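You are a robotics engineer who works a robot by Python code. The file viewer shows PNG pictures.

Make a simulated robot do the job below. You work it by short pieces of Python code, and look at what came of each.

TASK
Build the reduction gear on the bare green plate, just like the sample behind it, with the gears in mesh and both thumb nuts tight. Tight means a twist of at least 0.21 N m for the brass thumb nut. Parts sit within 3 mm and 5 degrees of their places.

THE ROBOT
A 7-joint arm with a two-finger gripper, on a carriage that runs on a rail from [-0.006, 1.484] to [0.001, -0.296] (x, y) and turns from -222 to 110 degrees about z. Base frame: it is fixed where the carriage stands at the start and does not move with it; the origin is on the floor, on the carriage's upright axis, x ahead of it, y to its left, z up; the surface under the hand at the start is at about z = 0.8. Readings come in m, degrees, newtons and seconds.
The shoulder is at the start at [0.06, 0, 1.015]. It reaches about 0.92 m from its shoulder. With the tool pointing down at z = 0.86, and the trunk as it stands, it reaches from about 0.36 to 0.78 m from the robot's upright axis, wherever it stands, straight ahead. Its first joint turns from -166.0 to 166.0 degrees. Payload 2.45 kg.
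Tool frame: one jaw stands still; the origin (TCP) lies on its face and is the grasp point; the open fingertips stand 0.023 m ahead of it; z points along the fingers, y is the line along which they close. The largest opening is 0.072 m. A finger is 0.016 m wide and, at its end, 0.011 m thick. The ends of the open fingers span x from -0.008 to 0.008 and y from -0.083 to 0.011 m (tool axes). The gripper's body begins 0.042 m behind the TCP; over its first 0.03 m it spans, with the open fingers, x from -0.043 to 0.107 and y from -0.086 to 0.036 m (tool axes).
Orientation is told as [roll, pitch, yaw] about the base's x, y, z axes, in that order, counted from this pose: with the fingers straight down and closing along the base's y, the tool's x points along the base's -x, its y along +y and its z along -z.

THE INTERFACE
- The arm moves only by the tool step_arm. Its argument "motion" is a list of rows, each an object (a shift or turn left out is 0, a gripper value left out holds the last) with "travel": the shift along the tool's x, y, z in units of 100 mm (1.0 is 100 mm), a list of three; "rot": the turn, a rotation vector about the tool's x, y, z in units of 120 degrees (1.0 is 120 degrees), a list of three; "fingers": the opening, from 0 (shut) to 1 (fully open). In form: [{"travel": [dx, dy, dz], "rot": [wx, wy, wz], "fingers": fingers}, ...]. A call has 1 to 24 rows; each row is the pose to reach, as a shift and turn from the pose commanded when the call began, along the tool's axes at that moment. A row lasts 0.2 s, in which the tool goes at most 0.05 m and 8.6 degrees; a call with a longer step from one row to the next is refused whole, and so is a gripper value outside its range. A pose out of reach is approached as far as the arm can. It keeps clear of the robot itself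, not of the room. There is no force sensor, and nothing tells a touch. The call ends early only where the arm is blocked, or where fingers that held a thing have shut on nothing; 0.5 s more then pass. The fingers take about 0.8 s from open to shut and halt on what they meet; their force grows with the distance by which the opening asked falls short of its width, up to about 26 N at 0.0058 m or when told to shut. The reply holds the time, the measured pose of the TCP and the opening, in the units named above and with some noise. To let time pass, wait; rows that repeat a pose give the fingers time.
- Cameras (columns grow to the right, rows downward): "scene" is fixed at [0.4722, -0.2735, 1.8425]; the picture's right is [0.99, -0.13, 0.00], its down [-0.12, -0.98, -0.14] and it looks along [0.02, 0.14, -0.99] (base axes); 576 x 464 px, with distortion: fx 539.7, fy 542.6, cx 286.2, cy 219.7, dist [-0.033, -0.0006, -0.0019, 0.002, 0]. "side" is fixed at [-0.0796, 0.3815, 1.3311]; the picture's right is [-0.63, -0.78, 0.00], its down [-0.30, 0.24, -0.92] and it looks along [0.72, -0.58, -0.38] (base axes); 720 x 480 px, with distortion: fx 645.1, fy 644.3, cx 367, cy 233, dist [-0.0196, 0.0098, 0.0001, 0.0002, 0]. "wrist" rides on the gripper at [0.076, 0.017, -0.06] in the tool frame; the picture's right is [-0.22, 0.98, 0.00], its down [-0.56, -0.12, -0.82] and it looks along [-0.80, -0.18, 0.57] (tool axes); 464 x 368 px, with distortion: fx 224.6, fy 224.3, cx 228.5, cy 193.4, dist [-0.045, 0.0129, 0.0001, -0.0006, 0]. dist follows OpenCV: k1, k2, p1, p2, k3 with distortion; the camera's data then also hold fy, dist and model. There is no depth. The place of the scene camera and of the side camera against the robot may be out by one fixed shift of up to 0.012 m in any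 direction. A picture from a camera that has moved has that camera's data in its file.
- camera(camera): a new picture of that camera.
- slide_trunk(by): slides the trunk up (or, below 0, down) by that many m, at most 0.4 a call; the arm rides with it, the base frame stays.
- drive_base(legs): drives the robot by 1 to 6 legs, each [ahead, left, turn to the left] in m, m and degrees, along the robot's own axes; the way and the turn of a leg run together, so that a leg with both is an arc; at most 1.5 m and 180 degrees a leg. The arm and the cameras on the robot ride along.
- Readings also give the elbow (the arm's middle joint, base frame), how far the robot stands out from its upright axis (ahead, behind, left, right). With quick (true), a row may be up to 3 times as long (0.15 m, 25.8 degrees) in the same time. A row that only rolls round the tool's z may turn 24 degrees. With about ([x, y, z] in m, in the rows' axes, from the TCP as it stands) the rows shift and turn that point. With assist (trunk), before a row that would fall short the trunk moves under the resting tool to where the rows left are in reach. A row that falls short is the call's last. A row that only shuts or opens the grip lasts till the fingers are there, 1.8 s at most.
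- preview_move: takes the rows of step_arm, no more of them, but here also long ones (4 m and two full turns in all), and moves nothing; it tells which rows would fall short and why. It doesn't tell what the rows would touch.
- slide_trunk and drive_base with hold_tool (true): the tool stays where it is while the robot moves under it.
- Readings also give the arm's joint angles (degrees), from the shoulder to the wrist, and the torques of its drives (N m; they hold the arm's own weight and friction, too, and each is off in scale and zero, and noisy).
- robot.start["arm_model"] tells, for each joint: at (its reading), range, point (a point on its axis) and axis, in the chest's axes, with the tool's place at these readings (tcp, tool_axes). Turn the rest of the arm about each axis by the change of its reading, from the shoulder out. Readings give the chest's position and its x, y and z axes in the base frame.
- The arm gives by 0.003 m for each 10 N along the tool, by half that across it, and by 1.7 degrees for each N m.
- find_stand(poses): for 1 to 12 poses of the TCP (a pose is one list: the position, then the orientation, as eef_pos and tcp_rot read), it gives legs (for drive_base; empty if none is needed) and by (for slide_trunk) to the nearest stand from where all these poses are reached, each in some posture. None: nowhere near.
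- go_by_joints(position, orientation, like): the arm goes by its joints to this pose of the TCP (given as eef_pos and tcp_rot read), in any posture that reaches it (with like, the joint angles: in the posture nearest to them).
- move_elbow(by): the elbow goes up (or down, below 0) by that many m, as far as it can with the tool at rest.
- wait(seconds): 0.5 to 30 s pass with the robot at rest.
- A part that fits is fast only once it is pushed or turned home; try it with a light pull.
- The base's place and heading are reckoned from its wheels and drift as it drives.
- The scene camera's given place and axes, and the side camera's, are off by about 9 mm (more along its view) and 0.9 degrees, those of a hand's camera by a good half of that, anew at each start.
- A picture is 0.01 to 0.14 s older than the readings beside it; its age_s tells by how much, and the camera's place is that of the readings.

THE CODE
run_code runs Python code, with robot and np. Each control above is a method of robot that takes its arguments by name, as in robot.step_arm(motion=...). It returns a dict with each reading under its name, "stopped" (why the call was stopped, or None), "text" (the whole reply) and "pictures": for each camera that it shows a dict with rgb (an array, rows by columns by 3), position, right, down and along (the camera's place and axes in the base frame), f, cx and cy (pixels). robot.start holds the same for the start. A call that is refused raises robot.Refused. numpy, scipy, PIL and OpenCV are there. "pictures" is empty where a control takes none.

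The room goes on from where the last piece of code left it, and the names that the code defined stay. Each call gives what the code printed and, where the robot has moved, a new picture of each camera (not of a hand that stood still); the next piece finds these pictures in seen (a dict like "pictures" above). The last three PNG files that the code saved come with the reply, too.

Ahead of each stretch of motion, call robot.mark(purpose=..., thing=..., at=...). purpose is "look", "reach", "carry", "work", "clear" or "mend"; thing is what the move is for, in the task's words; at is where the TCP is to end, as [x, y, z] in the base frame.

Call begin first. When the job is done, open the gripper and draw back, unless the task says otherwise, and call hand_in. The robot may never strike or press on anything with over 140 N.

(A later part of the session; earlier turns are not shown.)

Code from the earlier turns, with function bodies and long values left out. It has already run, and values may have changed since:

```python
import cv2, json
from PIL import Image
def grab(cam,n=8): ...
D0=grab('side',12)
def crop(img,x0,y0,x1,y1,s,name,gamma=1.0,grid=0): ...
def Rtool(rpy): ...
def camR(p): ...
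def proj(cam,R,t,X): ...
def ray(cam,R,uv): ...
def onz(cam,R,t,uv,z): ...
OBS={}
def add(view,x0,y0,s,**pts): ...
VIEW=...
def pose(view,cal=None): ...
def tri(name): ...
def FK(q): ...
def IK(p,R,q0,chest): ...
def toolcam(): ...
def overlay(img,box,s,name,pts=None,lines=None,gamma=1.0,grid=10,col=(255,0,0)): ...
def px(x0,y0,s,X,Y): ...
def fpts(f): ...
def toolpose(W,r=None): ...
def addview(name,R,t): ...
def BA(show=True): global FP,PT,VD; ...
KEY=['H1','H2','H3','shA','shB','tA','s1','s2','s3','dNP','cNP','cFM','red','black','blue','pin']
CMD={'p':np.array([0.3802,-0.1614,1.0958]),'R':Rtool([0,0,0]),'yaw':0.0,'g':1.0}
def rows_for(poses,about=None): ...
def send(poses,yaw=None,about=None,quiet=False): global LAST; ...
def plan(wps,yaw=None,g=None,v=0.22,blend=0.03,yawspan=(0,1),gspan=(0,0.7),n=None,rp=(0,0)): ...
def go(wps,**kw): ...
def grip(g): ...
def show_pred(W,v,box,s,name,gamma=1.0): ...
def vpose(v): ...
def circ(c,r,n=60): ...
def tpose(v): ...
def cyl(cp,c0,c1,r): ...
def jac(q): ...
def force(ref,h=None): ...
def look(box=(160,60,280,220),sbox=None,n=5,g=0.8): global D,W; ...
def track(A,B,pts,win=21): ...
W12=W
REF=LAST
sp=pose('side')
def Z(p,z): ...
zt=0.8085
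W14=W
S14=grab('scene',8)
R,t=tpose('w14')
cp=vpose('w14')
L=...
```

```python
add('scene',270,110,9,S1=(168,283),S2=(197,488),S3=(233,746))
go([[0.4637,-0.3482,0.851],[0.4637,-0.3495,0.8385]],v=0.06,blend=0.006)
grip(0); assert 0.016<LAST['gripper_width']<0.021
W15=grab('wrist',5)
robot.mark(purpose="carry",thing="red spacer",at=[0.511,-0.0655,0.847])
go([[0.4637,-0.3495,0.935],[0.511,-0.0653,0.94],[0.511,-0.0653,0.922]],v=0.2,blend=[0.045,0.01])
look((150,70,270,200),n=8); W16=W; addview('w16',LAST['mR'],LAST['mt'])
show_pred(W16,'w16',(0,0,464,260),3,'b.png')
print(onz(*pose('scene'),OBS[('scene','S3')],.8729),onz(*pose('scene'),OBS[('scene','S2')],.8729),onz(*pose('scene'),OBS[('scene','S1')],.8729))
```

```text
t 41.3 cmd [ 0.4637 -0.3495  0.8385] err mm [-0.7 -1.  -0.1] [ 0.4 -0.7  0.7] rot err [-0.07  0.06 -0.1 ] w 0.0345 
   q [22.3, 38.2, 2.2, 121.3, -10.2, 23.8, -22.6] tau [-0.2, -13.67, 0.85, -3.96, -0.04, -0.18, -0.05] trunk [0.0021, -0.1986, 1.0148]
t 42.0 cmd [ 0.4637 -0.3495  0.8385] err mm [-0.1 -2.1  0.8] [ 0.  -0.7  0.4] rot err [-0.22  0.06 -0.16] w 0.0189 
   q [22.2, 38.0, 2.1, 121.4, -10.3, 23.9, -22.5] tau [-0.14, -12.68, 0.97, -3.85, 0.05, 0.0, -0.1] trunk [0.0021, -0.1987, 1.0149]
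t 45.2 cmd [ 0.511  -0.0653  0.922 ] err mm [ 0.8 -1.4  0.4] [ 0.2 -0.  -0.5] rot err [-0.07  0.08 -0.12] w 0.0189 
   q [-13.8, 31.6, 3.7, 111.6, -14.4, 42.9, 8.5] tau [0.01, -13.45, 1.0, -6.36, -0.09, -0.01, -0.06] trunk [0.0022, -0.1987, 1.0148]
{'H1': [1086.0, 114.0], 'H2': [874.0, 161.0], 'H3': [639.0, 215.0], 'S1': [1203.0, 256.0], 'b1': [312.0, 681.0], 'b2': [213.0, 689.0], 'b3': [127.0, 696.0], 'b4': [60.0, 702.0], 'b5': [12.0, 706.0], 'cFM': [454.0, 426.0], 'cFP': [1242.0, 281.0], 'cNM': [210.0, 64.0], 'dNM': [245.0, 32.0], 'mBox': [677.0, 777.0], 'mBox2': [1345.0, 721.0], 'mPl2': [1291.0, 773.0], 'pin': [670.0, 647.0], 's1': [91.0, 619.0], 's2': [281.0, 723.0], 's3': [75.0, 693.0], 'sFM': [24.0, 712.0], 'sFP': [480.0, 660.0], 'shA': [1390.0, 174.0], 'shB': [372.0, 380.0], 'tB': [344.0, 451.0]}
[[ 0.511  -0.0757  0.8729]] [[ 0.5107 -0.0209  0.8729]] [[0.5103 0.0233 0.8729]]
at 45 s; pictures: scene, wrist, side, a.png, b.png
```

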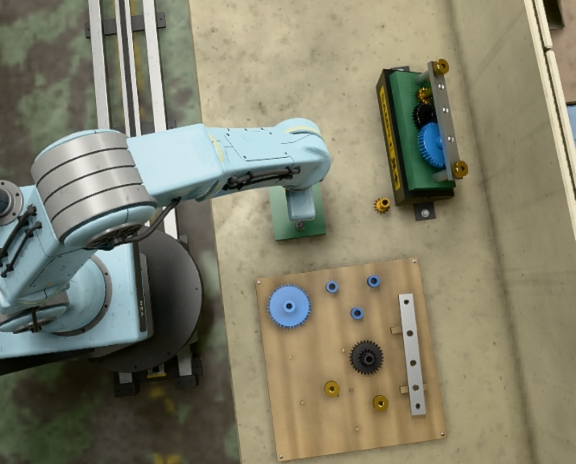

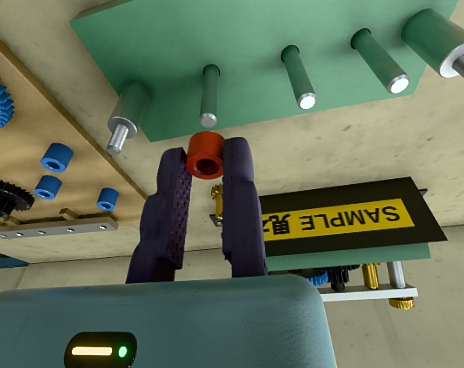

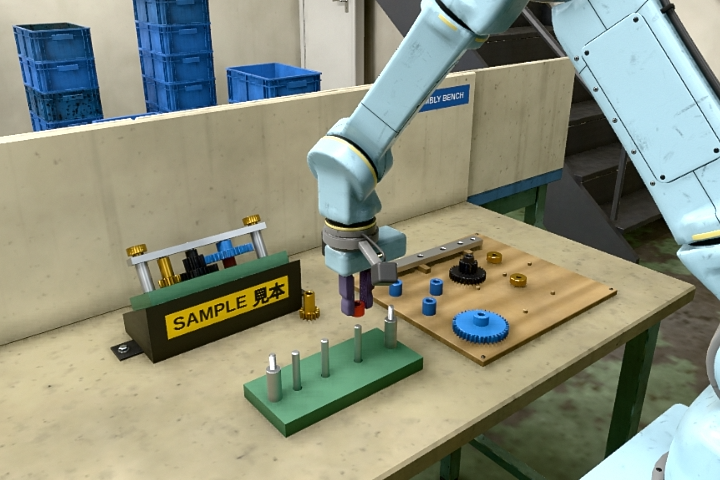

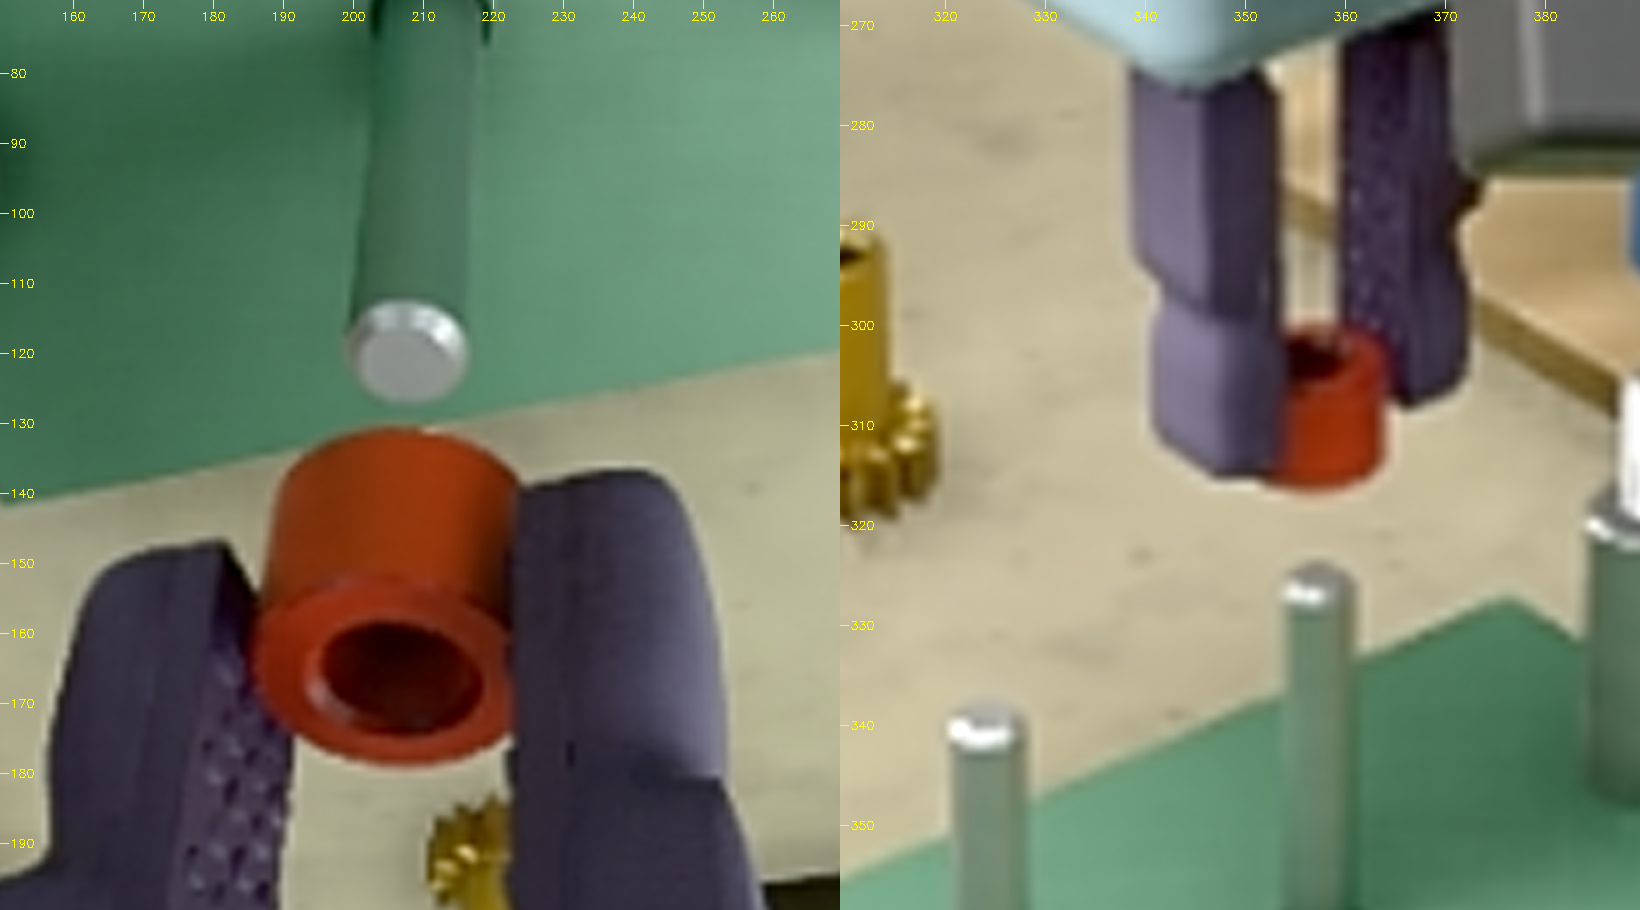

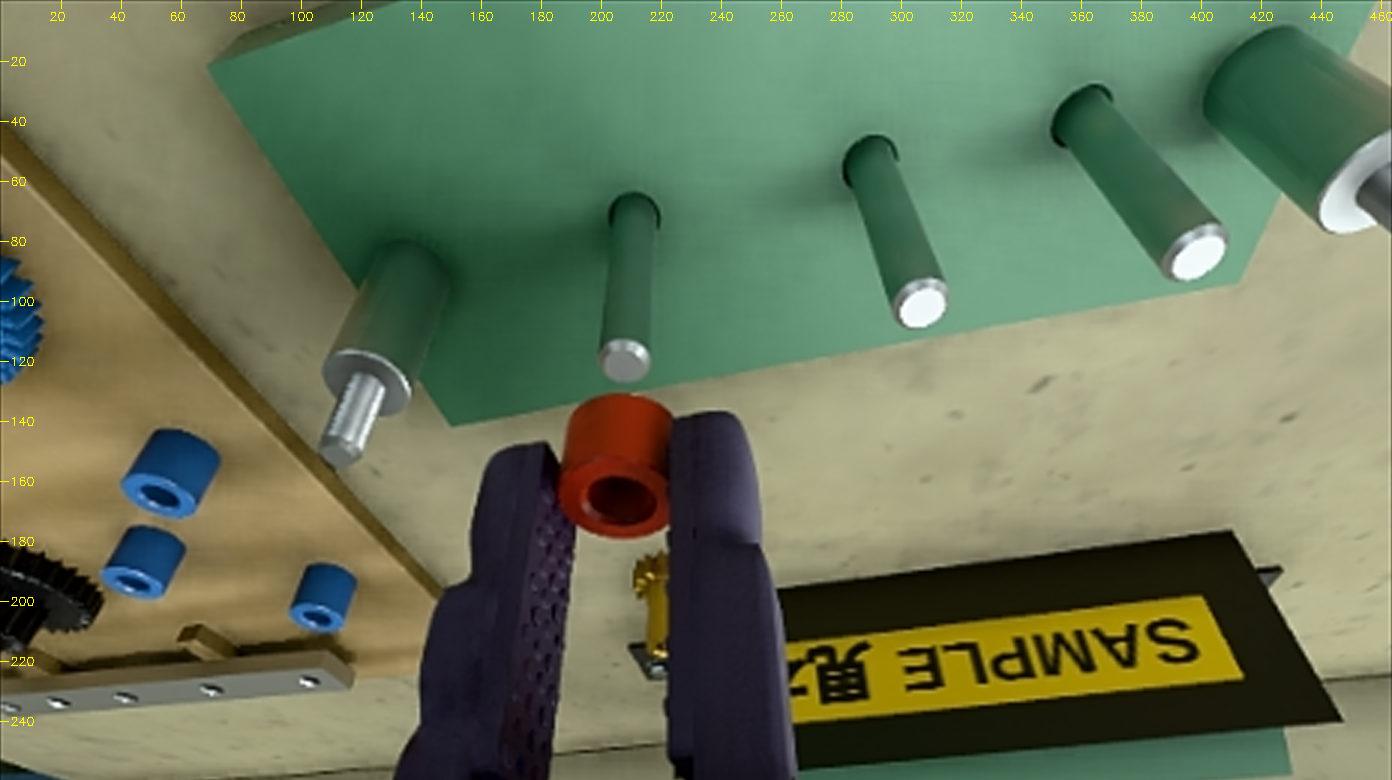

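```python
add('w16',0,0,3,cFM=(451,427),cNM=(206,65),cFP=(1239,283),shB=(367,382),tB=(340,453),b1=(309,681),b2=(211,690),b3=(126,697),b4=(58,702),S1=(1198,257),S2=(922,308))
add('w16',150,70,7,S3=(408,364))
import io,contextlib
def BAq(keys):
    with contextlib.redirect_stdout(io.StringIO()) as f: BA(keys)
    print('\n'.join(l for l in f.getvalue().split('\n') if not (l.startswith('fingers') or (' {} ' in l and not l.startswith(list(VIEW)[-1])))))
BAq(['S1','S2','S3'])
R,t=tpose('w16'); tc=toolcam()
for z in (0.0145,0.0155):
    c=onz(*tc,px(150,70,7,398,674),z)[0]; print('spacer in tool',c,'move',PT['S3']-(t+R@(c+[0,0,.014])))
c=onz(*tc,px(150,70,7,398,674),0.015)[0]
a=overlay(W16['rgb'],(170,100,240,190),10,None,lines=cyl(tc,c,c+[0,0,.014],.010),col=(255,255,0))
sp=pose('side'); b=overlay(D['rgb'],(335,292,380,337),20,None,lines=cyl(sp,t+R@c,t+R@(c+[0,0,.014]),.010)+cyl(sp,PT['S3'],PT['H3'],.005),col=(255,255,0))
Image.fromarray(np.hstack([a,b])).save('a.png')
```

```text
scene rms 0.18 {'mBox': [-0.2, -0.6], 'mPl2': [-0.2, 0.6]} 
w0 rms 0.28 {'cFM': [-0.6, 0.1], 'tB': [-0.3, 1.0]} [ 0.0001  0.      0.0009 -0.0005  0.0001 -0.0001]
w16 rms 0.13 {} [-0.      0.0008 -0.0002 -0.0001  0.0002  0.0003]
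{'scene': array([ 0.0026, -0.0114, -0.0134,  0.0025, -0.0062,  0.0046]), 'wrist': array([ 0.0011, -0.0036,  0.0015, -0.0112, -0.0011,  0.0056]), 'side': array([-0.0042,  0.0047,  0.009 , -0.01  ,  0.0017, -0.0048])} [0.0003 0.0004 0.0008 0.0011 0.001  0.0009]
S1 [0.5109 0.0227 0.8733] [0.0007 0.0005 0.0008]
S2 [ 0.5106 -0.022   0.8741] [0.0008 0.0005 0.0009]
S3 [ 0.5111 -0.0759  0.8739] [0.0007 0.0005 0.0009]

spacer in tool [ 0.0006 -0.0095  0.0145] move [ 0.0002 -0.0011 -0.0194]
spacer in tool [-0.0005 -0.0099  0.0155] move [-0.0008 -0.0007 -0.0184]
at 45 s; pictures: a.png
```

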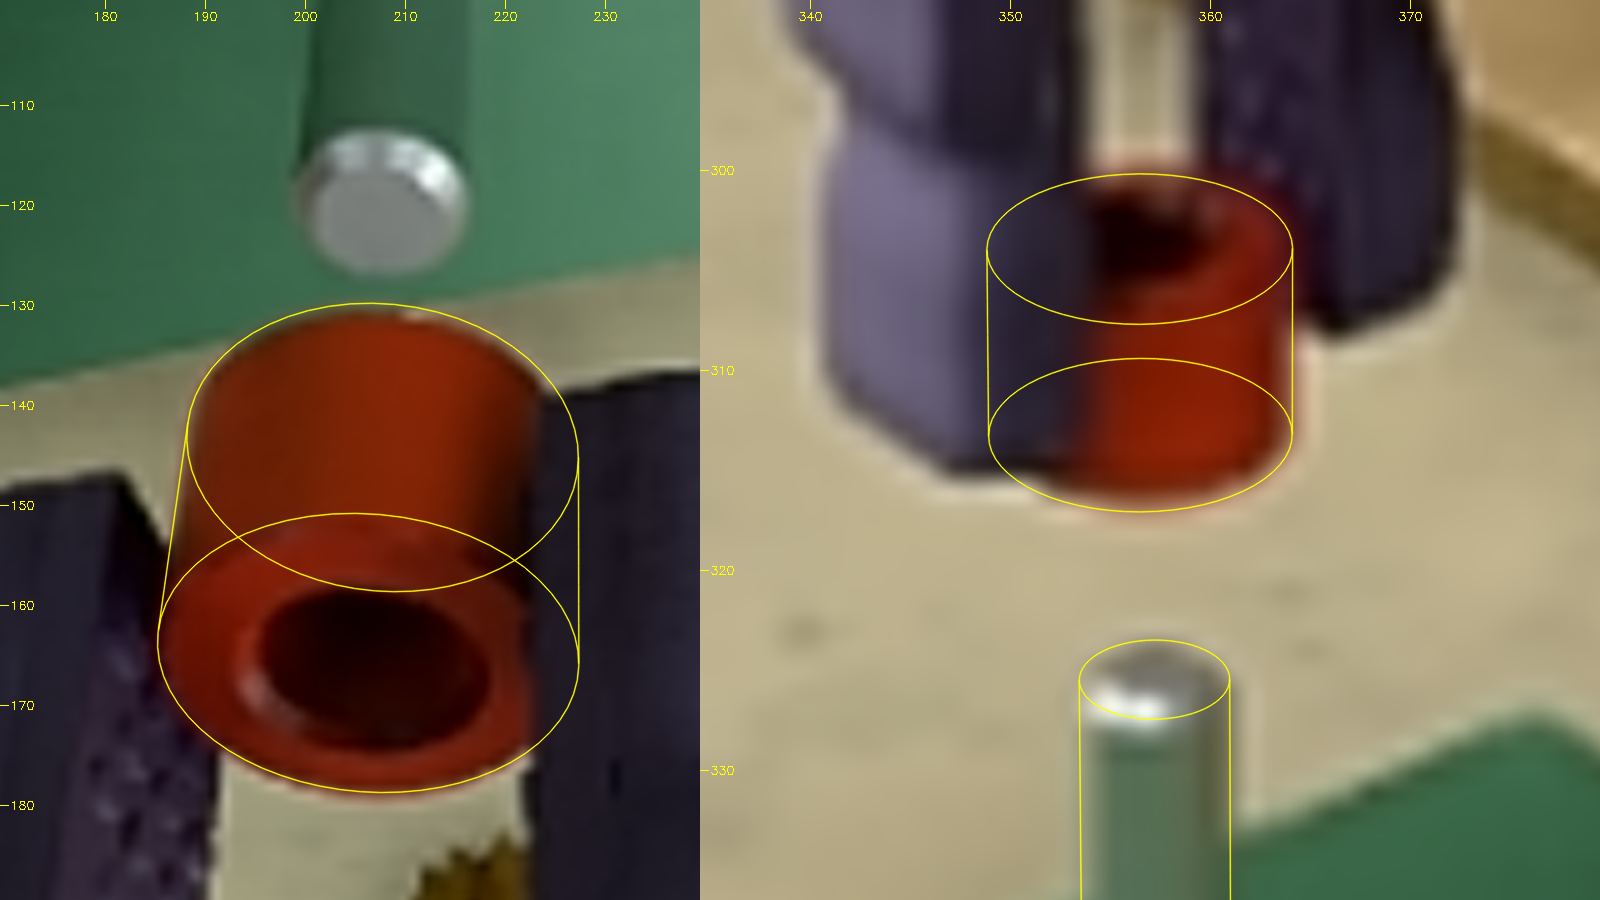

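```python
REF=LAST
go([[0.511,-0.0663,0.910],[0.511,-0.0663,0.896]],v=0.04,blend=0.004); F=force(REF)
if F[2]<3:
    go([[0.511,-0.0664,0.8468]],v=0.06); force(REF)
look((150,70,270,230))
```

```text
t 46.5 cmd [ 0.511  -0.0663  0.896 ] err mm [-1.2 -1.3  0.1] [-0.5 -0.6 -1.1] rot err [-0.09  0.15 -0.15] w 0.0189 
   q [-13.8, 34.3, 3.4, 112.7, -13.5, 38.6, 9.8] tau [-0.09, -13.76, 0.92, -5.52, -0.05, -0.1, -0.05] trunk [0.0022, -0.1987, 1.0148]
   F on tool [0.4 0.1 0.1] dtau [-0.1  -0.31 -0.08  0.84  0.04 -0.09  0.01]
t 47.8 cmd [ 0.511  -0.0664  0.8468] err mm [ 0.2 -0.3  2.3] [0.5 0.7 0.8] rot err [-0.01  0.03 -0.11] w 0.0189 
   q [-14.3, 39.7, 2.8, 113.5, -12.0, 31.2, 12.2] tau [0.98, -12.19, -1.29, -3.25, -0.27, 0.06, -0.07] trunk [0.0018, -0.1986, 1.0149]
   F on tool [1.7 4.2 3.3] dtau [ 0.97  1.26 -2.29  3.11 -0.18  0.07 -0.01]
at 48 s; pictures: scene, wrist, side, a.png
```

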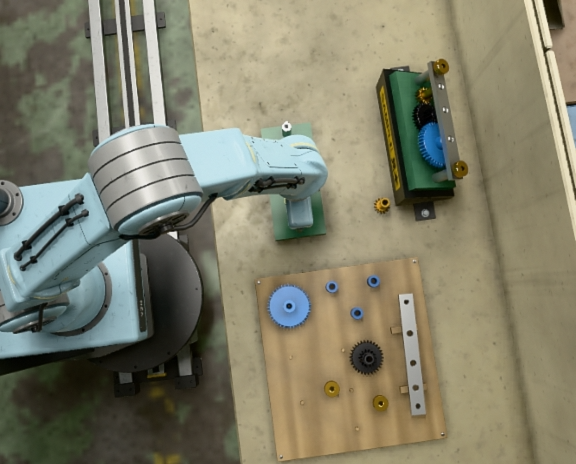

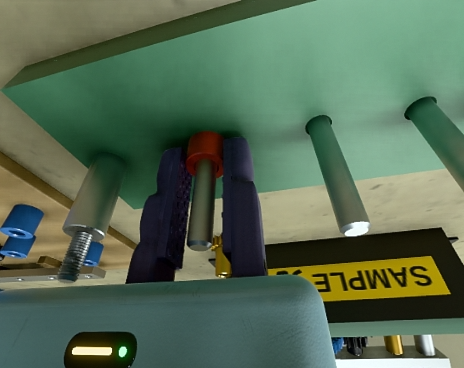

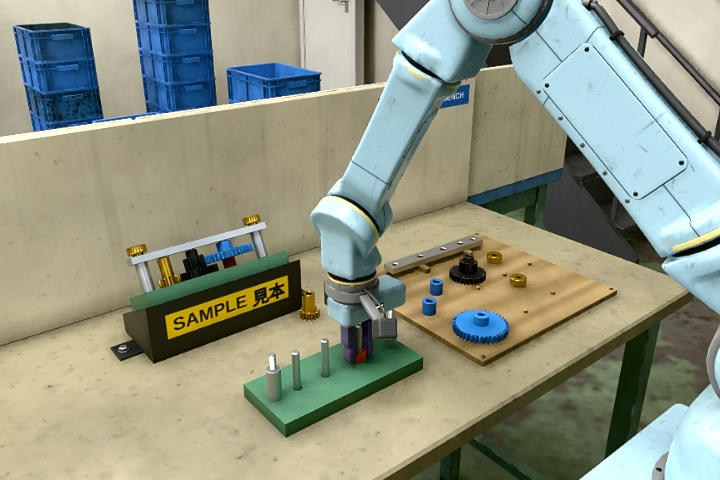

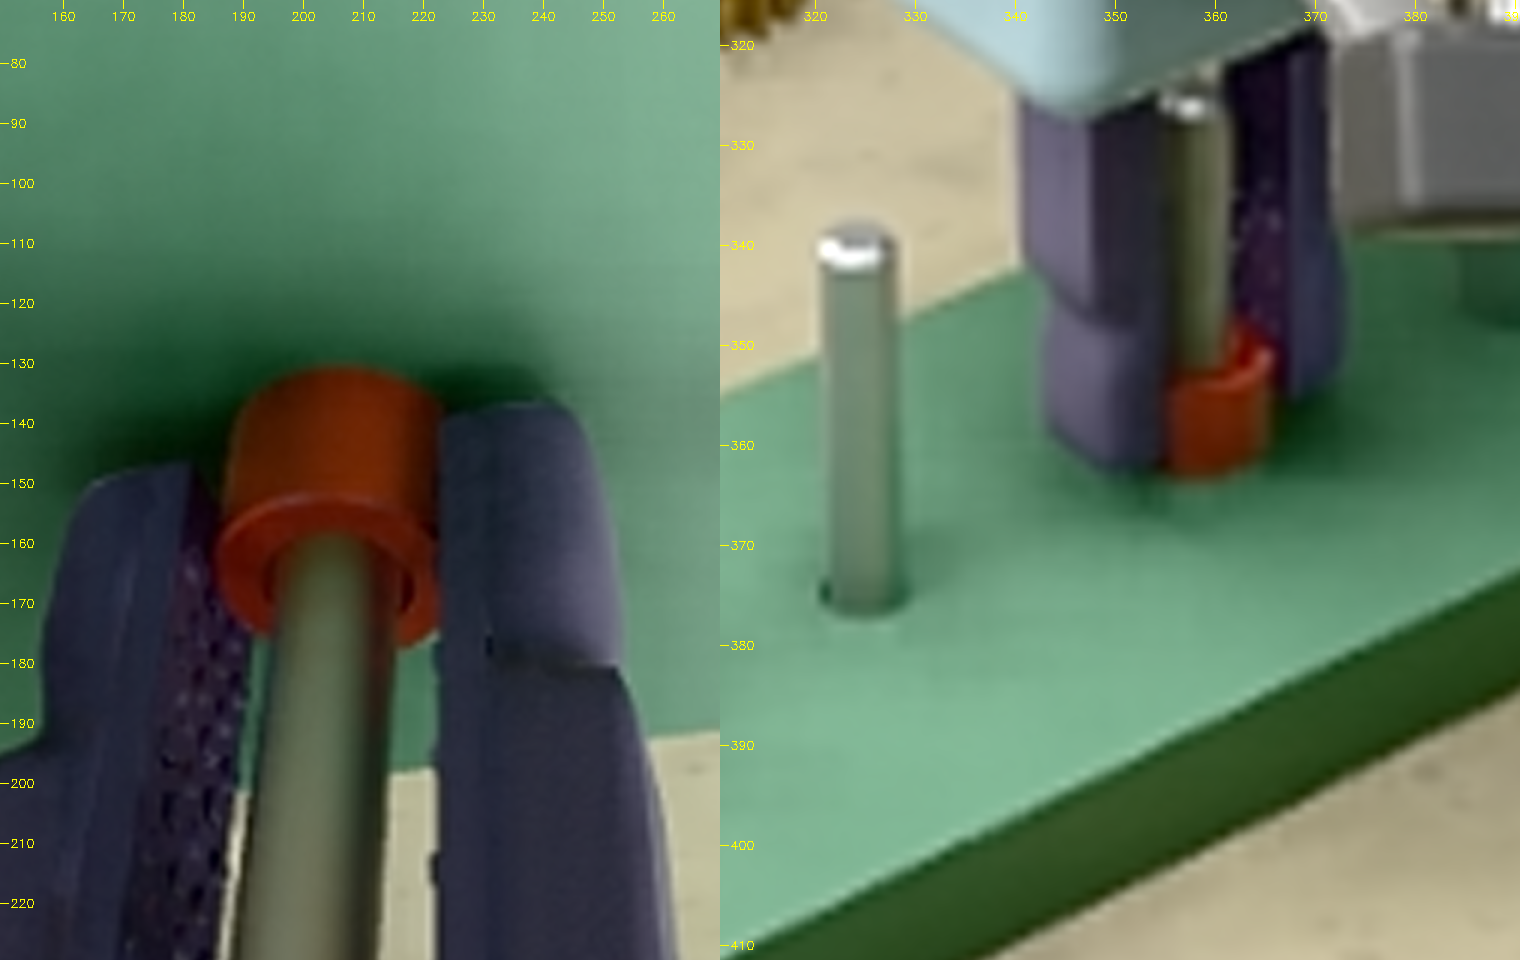

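```python
robot.mark(purpose="clear",thing="red spacer",at=[0.511,-0.064,0.93])
send([(np.array([0.511,-0.0652,0.8478]),CMD['R'],0.42)])
robot.mark(purpose="reach",thing="black double gear",at=[0.6036,-0.383,0.865])
go([[0.511,-0.0635,0.854],[0.511,-0.0635,0.94],[0.6034,-0.3795,0.94],[0.6034,-0.3795,0.890]],v=0.2,blend=[0.003,0.025,0.03])
look((130,50,290,190),n=8,g=0.55); W17=W; addview('w17',LAST['mR'],LAST['mt'])
show_pred(W17,'w17',(0,0,464,260),3,'b.png',0.7)
```

```text
t 48.6 cmd [ 0.511  -0.0652  0.8478] err mm [-1.1 -0.2 -0.4] [-0.3 -1.  -0.5] rot err [-0.07 -0.   -0.12] w 0.0299 
   q [-14.4, 39.8, 2.8, 113.5, -12.0, 31.1, 12.4] tau [-0.08, -14.7, 1.18, -4.86, -0.07, 0.01, -0.11] trunk [0.0022, -0.1987, 1.0148]
t 52.5 cmd [ 0.6034 -0.3795  0.89  ] err mm [-1.1 -1.7 -0.7] [-0.1 -1.3 -2. ] rot err [-0.03  0.07 -0.12] w 0.0299 
   q [20.1, 45.3, 2.6, 89.6, -16.6, 52.6, -30.2] tau [0.12, -16.97, 1.26, -7.16, -0.06, -0.23, -0.06] trunk [0.0022, -0.1987, 1.0148]
{'b1': [1031.0, 537.0], 'b2': [823.0, 559.0], 'b3': [639.0, 579.0], 'b4': [501.0, 593.0], 'b5': [404.0, 604.0], 'black': [616.0, 406.0], 'nut2': [307.0, 436.0], 'p1': [660.0, 42.0], 'p2': [283.0, 183.0], 's3': [1210.0, 405.0], 'sFM': [341.0, 635.0], 'sFP': [1234.0, 517.0]}
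at 52 s; pictures: scene, wrist, side, a.png, b.png
```

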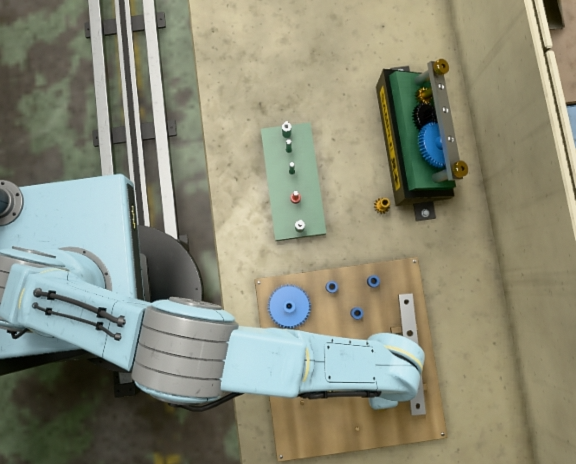

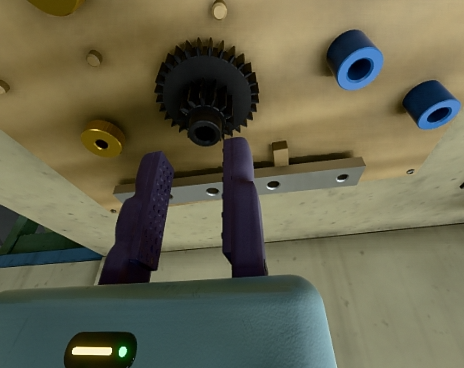

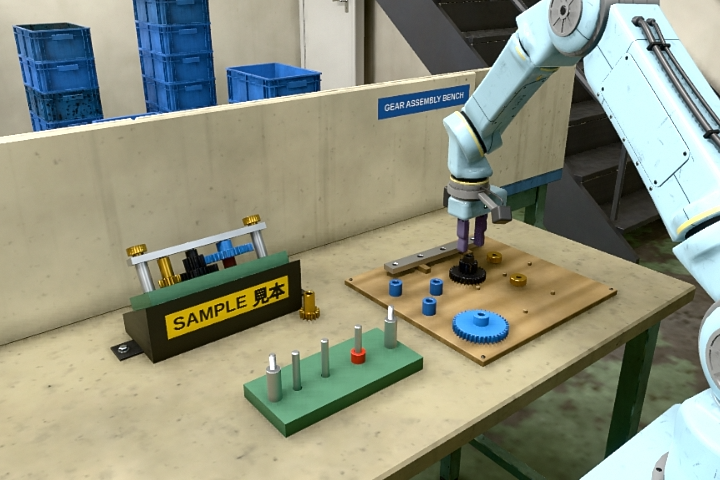

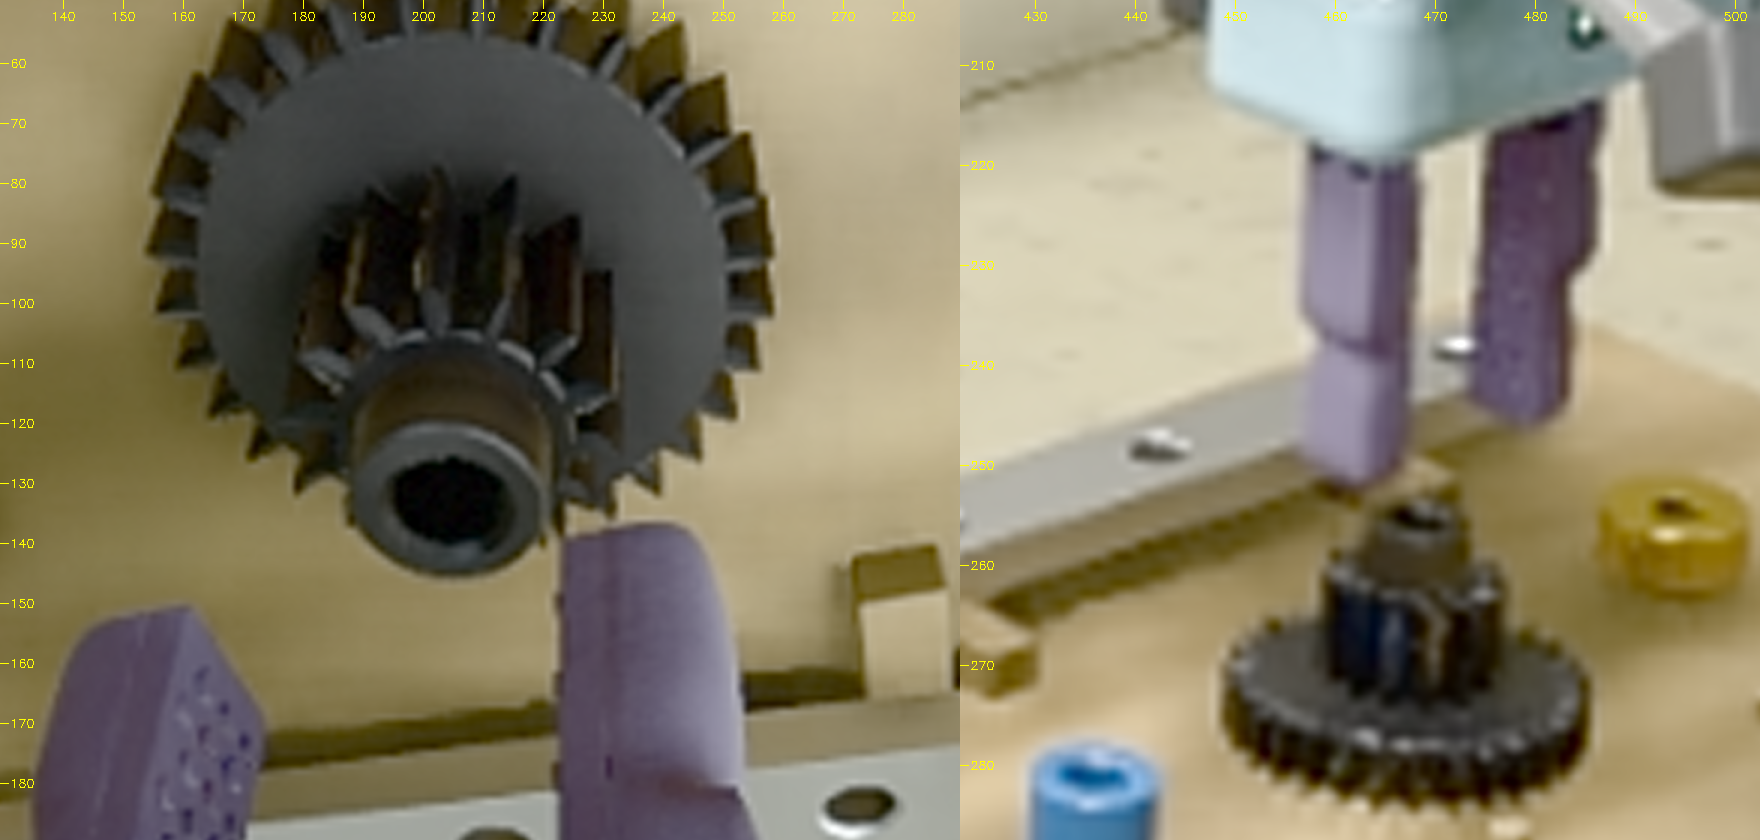

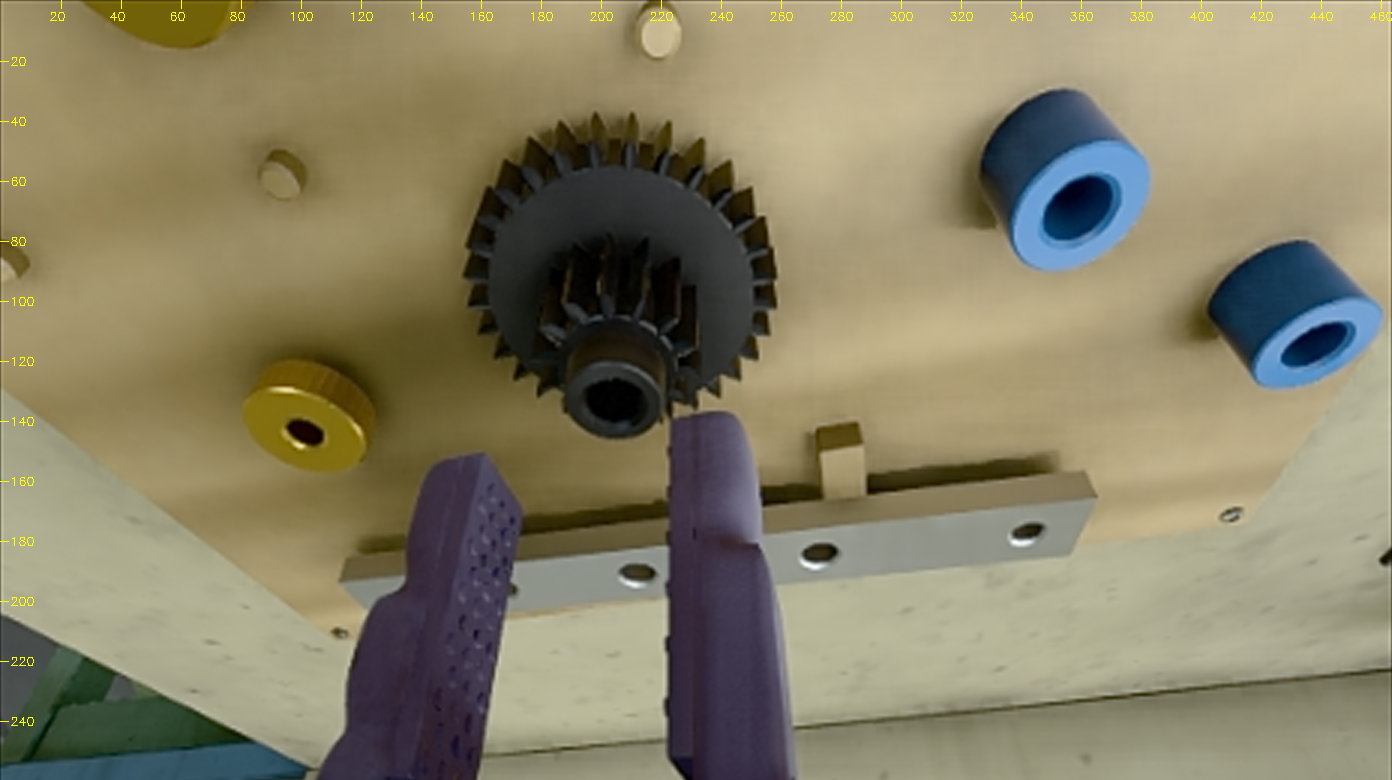

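```python
add('w17',0,0,3,b1=(1027,533),b2=(819,555),b3=(637,575),nut2=(305,433),p1=(658,38),p2=(280,180),sFM=(340,633),sFP=(1231,515)); add('w17',130,50,6,black=(451,504))
BAq(['black','nut2','b1','b2','b3','b4','b5'])
R,t=tpose('w17'); print('black-t',PT['black']-t,'t-cmd',t-CMD['p'])
def samp(W,cp,X):
    uv=proj(*cp,X).astype(np.float32); return cv2.remap(W['rgb'].astype(np.float32),uv[None,:,0],uv[None,:,1],cv2.INTER_CUBIC)[0]
def phase(W,cp,c,r,a0,a1,Ns,fn):
    a=np.radians(np.linspace(a0,a1,600)); v=fn(samp(W,cp,np.array(c)+np.c_[r*np.cos(a),r*np.sin(a),0*a]))
    v=v-np.polyval(np.polyfit(a,v,2),a); w=np.hanning(len(a)); out=[]
    for N in Ns:
        z=(w*v*np.exp(1j*N*a)).sum()/w.sum(); out.append((N,round(abs(z),1),round(np.degrees(np.angle(z))/N%(360/N),2)))
    return [(n,float(m),float(p)) for n,m,p in out]
def teeth(cp,c,N,ph,z0,z1,ra=None):
    ra=ra or (N+2)*1e-3; L=[]
    for k in range(N):
        a=np.radians(ph+360*k/N); d=np.array([np.cos(a),np.sin(a),0])
        L.append(proj(*cp,np.array([Z(c,z0)+ra*d,Z(c,z1)+ra*d,Z(c,z1)+(ra-.0045)*d])))
    return L
cp=vpose('w17'); c=PT['black']; dark=lambda v:-v.sum(1)
print(phase(W17,cp,Z(c,.8105),.0305,110,220,[28,29,30,31,32],dark))
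L=cyl(cp,c,Z(c,.8395),.009)+[proj(*cp,circ(Z(c,.8395),.0113)),proj(*cp,circ(Z(c,.8205),.0272))]
ph=phase(W17,cp,Z(c,.8105),.0305,110,220,[30],dark)[0][2]
L+=teeth(cp,c,30,ph,.8095,.8205)
p=onz(*cp,px(130,50,6,431,283),.8395)[0]-c; a=np.degrees(np.arctan2(p[1],p[0])); print(a,a%(360/14),np.hypot(*p[:2]))
L+=teeth(cp,c,14,a,.8205,.8395)
overlay(W17['rgb'],(145,30,270,155),9,'a.png',lines=L,gamma=0.5,col=(255,255,0))
```

```text
scene rms 0.19 {'mBox': [-0.2, -0.6], 'mPl2': [-0.2, 0.6]} 
w0 rms 0.28 {'cFM': [-0.6, 0.1], 'tB': [-0.3, 0.9]} [ 0.0001  0.0001  0.001  -0.0006  0.0001 -0.0002]
w1 rms 0.21 {'p2': [-0.1, 0.6]} [ 0.      0.0002 -0.0002 -0.0003  0.0007 -0.0003]
w17 rms 0.13 {} [ 0.0002  0.0003  0.0007  0.0003 -0.0005  0.0005]
{'scene': array([ 0.0019, -0.0112, -0.0137,  0.0027, -0.0056,  0.005 ]), 'wrist': array([ 0.0011, -0.0035,  0.0014, -0.0108, -0.0011,  0.0061]), 'side': array([-0.0045,  0.0043,  0.0086, -0.0104,  0.002 , -0.0045])} [0.0003 0.0004 0.0008 0.0011 0.0009 0.0008]
b1 [ 0.6915 -0.301   0.8291] [0.0007 0.0005 0.0007]
b2 [ 0.6887 -0.3593  0.8292] [0.0007 0.0005 0.0007]
b3 [ 0.6863 -0.4137  0.8292] [0.0007 0.0006 0.0008]
b4 [ 0.6841 -0.458   0.8291] [0.0007 0.0006 0.0008]
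b5 [ 0.6827 -0.4912  0.8292] [0.0007 0.0007 0.0008]
black [ 0.6032 -0.3929  0.8505] [0.0006 0.0005 0.0008]
nut2 [ 0.6165 -0.4783  0.8235] [0.0007 0.0006 0.0008]

black-t [ 0.0001 -0.0121 -0.0388] t-cmd [-0.0004 -0.0012 -0.0007]
[(28, 26.5, 7.74), (29, 30.1, 0.37), (30, 30.5, 5.57), (31, 27.4, 10.47), (32, 21.8, 3.82)]
170.89264312496655 16.606928839252262 0.015026966977108107
at 52 s; pictures: a.png
```

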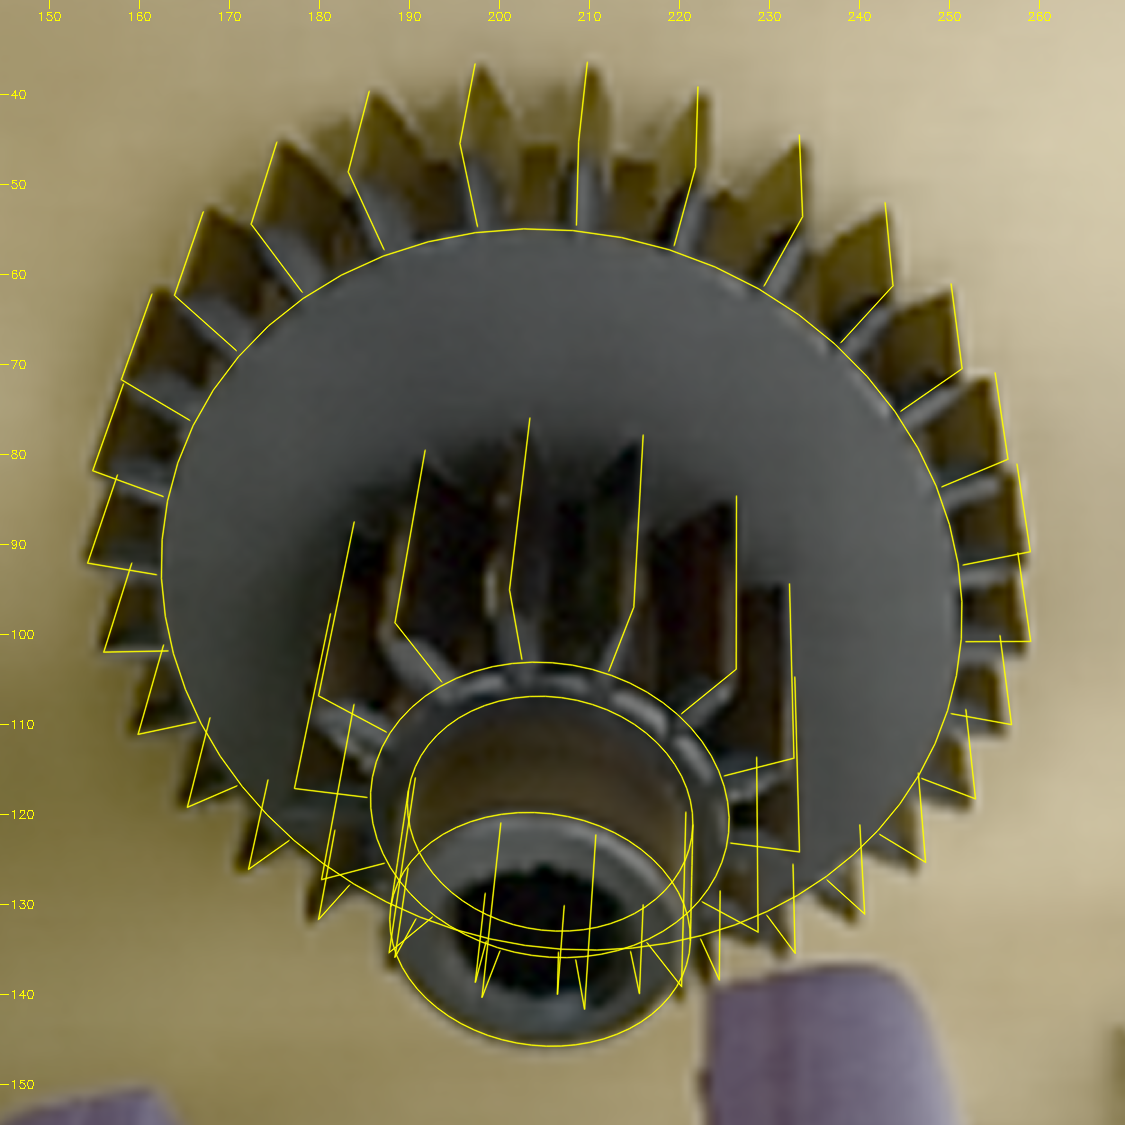

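```python
go([[0.6034,-0.3812,0.877],[0.6034,-0.3824,0.8662]],v=0.06,blend=0.006); REF=LAST
grip(0); force(REF); assert 0.015<LAST['gripper_width']<0.019
W18=grab('wrist',5)
robot.mark(purpose="carry",thing="black double gear",at=[0.511,-0.012,0.875])
go([[0.6034,-0.3824,0.962],[0.5108,-0.012,0.962],[0.5108,-0.012,0.938]],v=0.2,blend=[0.045,0.012])
look((130,60,290,200),n=8,g=0.55); W19=W; addview('w19',LAST['mR'],LAST['mt'])
show_pred(W19,'w19',(0,0,464,260),3,'b.png',0.9)
```

```text
t 53.3 cmd [ 0.6034 -0.3824  0.8662] err mm [ 0.3 -0.6  0.3] [ 1.  -0.8 -0.2] rot err [-0.02  0.05 -0.11] w 0.0299 
   q [20.4, 47.5, 2.5, 89.9, -15.9, 49.7, -29.6] tau [0.66, -17.14, 0.62, -6.88, -0.26, -0.19, -0.15] trunk [0.0022, -0.1987, 1.0149]
t 54.0 cmd [ 0.6034 -0.3824  0.8662] err mm [-0.4 -0.3 -0.8] [ 1.5  0.2 -3. ] rot err [-0.02  0.03 -0.12] w 0.0177 
   q [20.4, 47.6, 2.5, 89.9, -15.9, 49.6, -29.5] tau [-0.28, -17.7, 1.06, -6.91, -0.19, -0.17, -0.02] trunk [0.0022, -0.1987, 1.0148]
   F on tool [-0.2 -1.  -0.9] dtau [-0.94 -0.56  0.44 -0.03  0.07  0.02  0.13]
t 58.0 cmd [ 0.5108 -0.012   0.938 ] err mm [-0.3 -1.1 -0.6] [ 0.5 -0.5 -0.7] rot err [-0.02  0.1  -0.15] w 0.0177 
   q [-19.7, 31.8, 3.8, 107.5, -15.5, 47.6, 12.9] tau [-0.09, -14.89, 0.9, -7.82, -0.1, -0.07, -0.09] trunk [0.0023, -0.1986, 1.0148]
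{'H1': [824.0, 142.0], 'H2': [645.0, 186.0], 'H3': [448.0, 235.0], 'S1': [862.0, 270.0], 'S2': [636.0, 316.0], 'S3': [397.0, 369.0], 'b1': [236.0, 665.0], 'b2': [146.0, 674.0], 'b3': [66.0, 681.0], 'b4': [4.0, 687.0], 'cFM': [324.0, 425.0], 'cFP': [1011.0, 288.0], 'cNM': [46.0, 107.0], 'dNM': [87.0, 76.0], 'mBox': [562.0, 753.0], 'mBox2': [1170.0, 698.0], 'mPl2': [1127.0, 747.0], 'pin': [556.0, 631.0], 's2': [187.0, 700.0], 'sFP': [399.0, 646.0], 'shA': [1026.0, 200.0], 'shB': [200.0, 384.0], 'tA': [1062.0, 263.0], 'tB': [163.0, 445.0]}
at 58 s; pictures: scene, wrist, side, a.png, b.png
```

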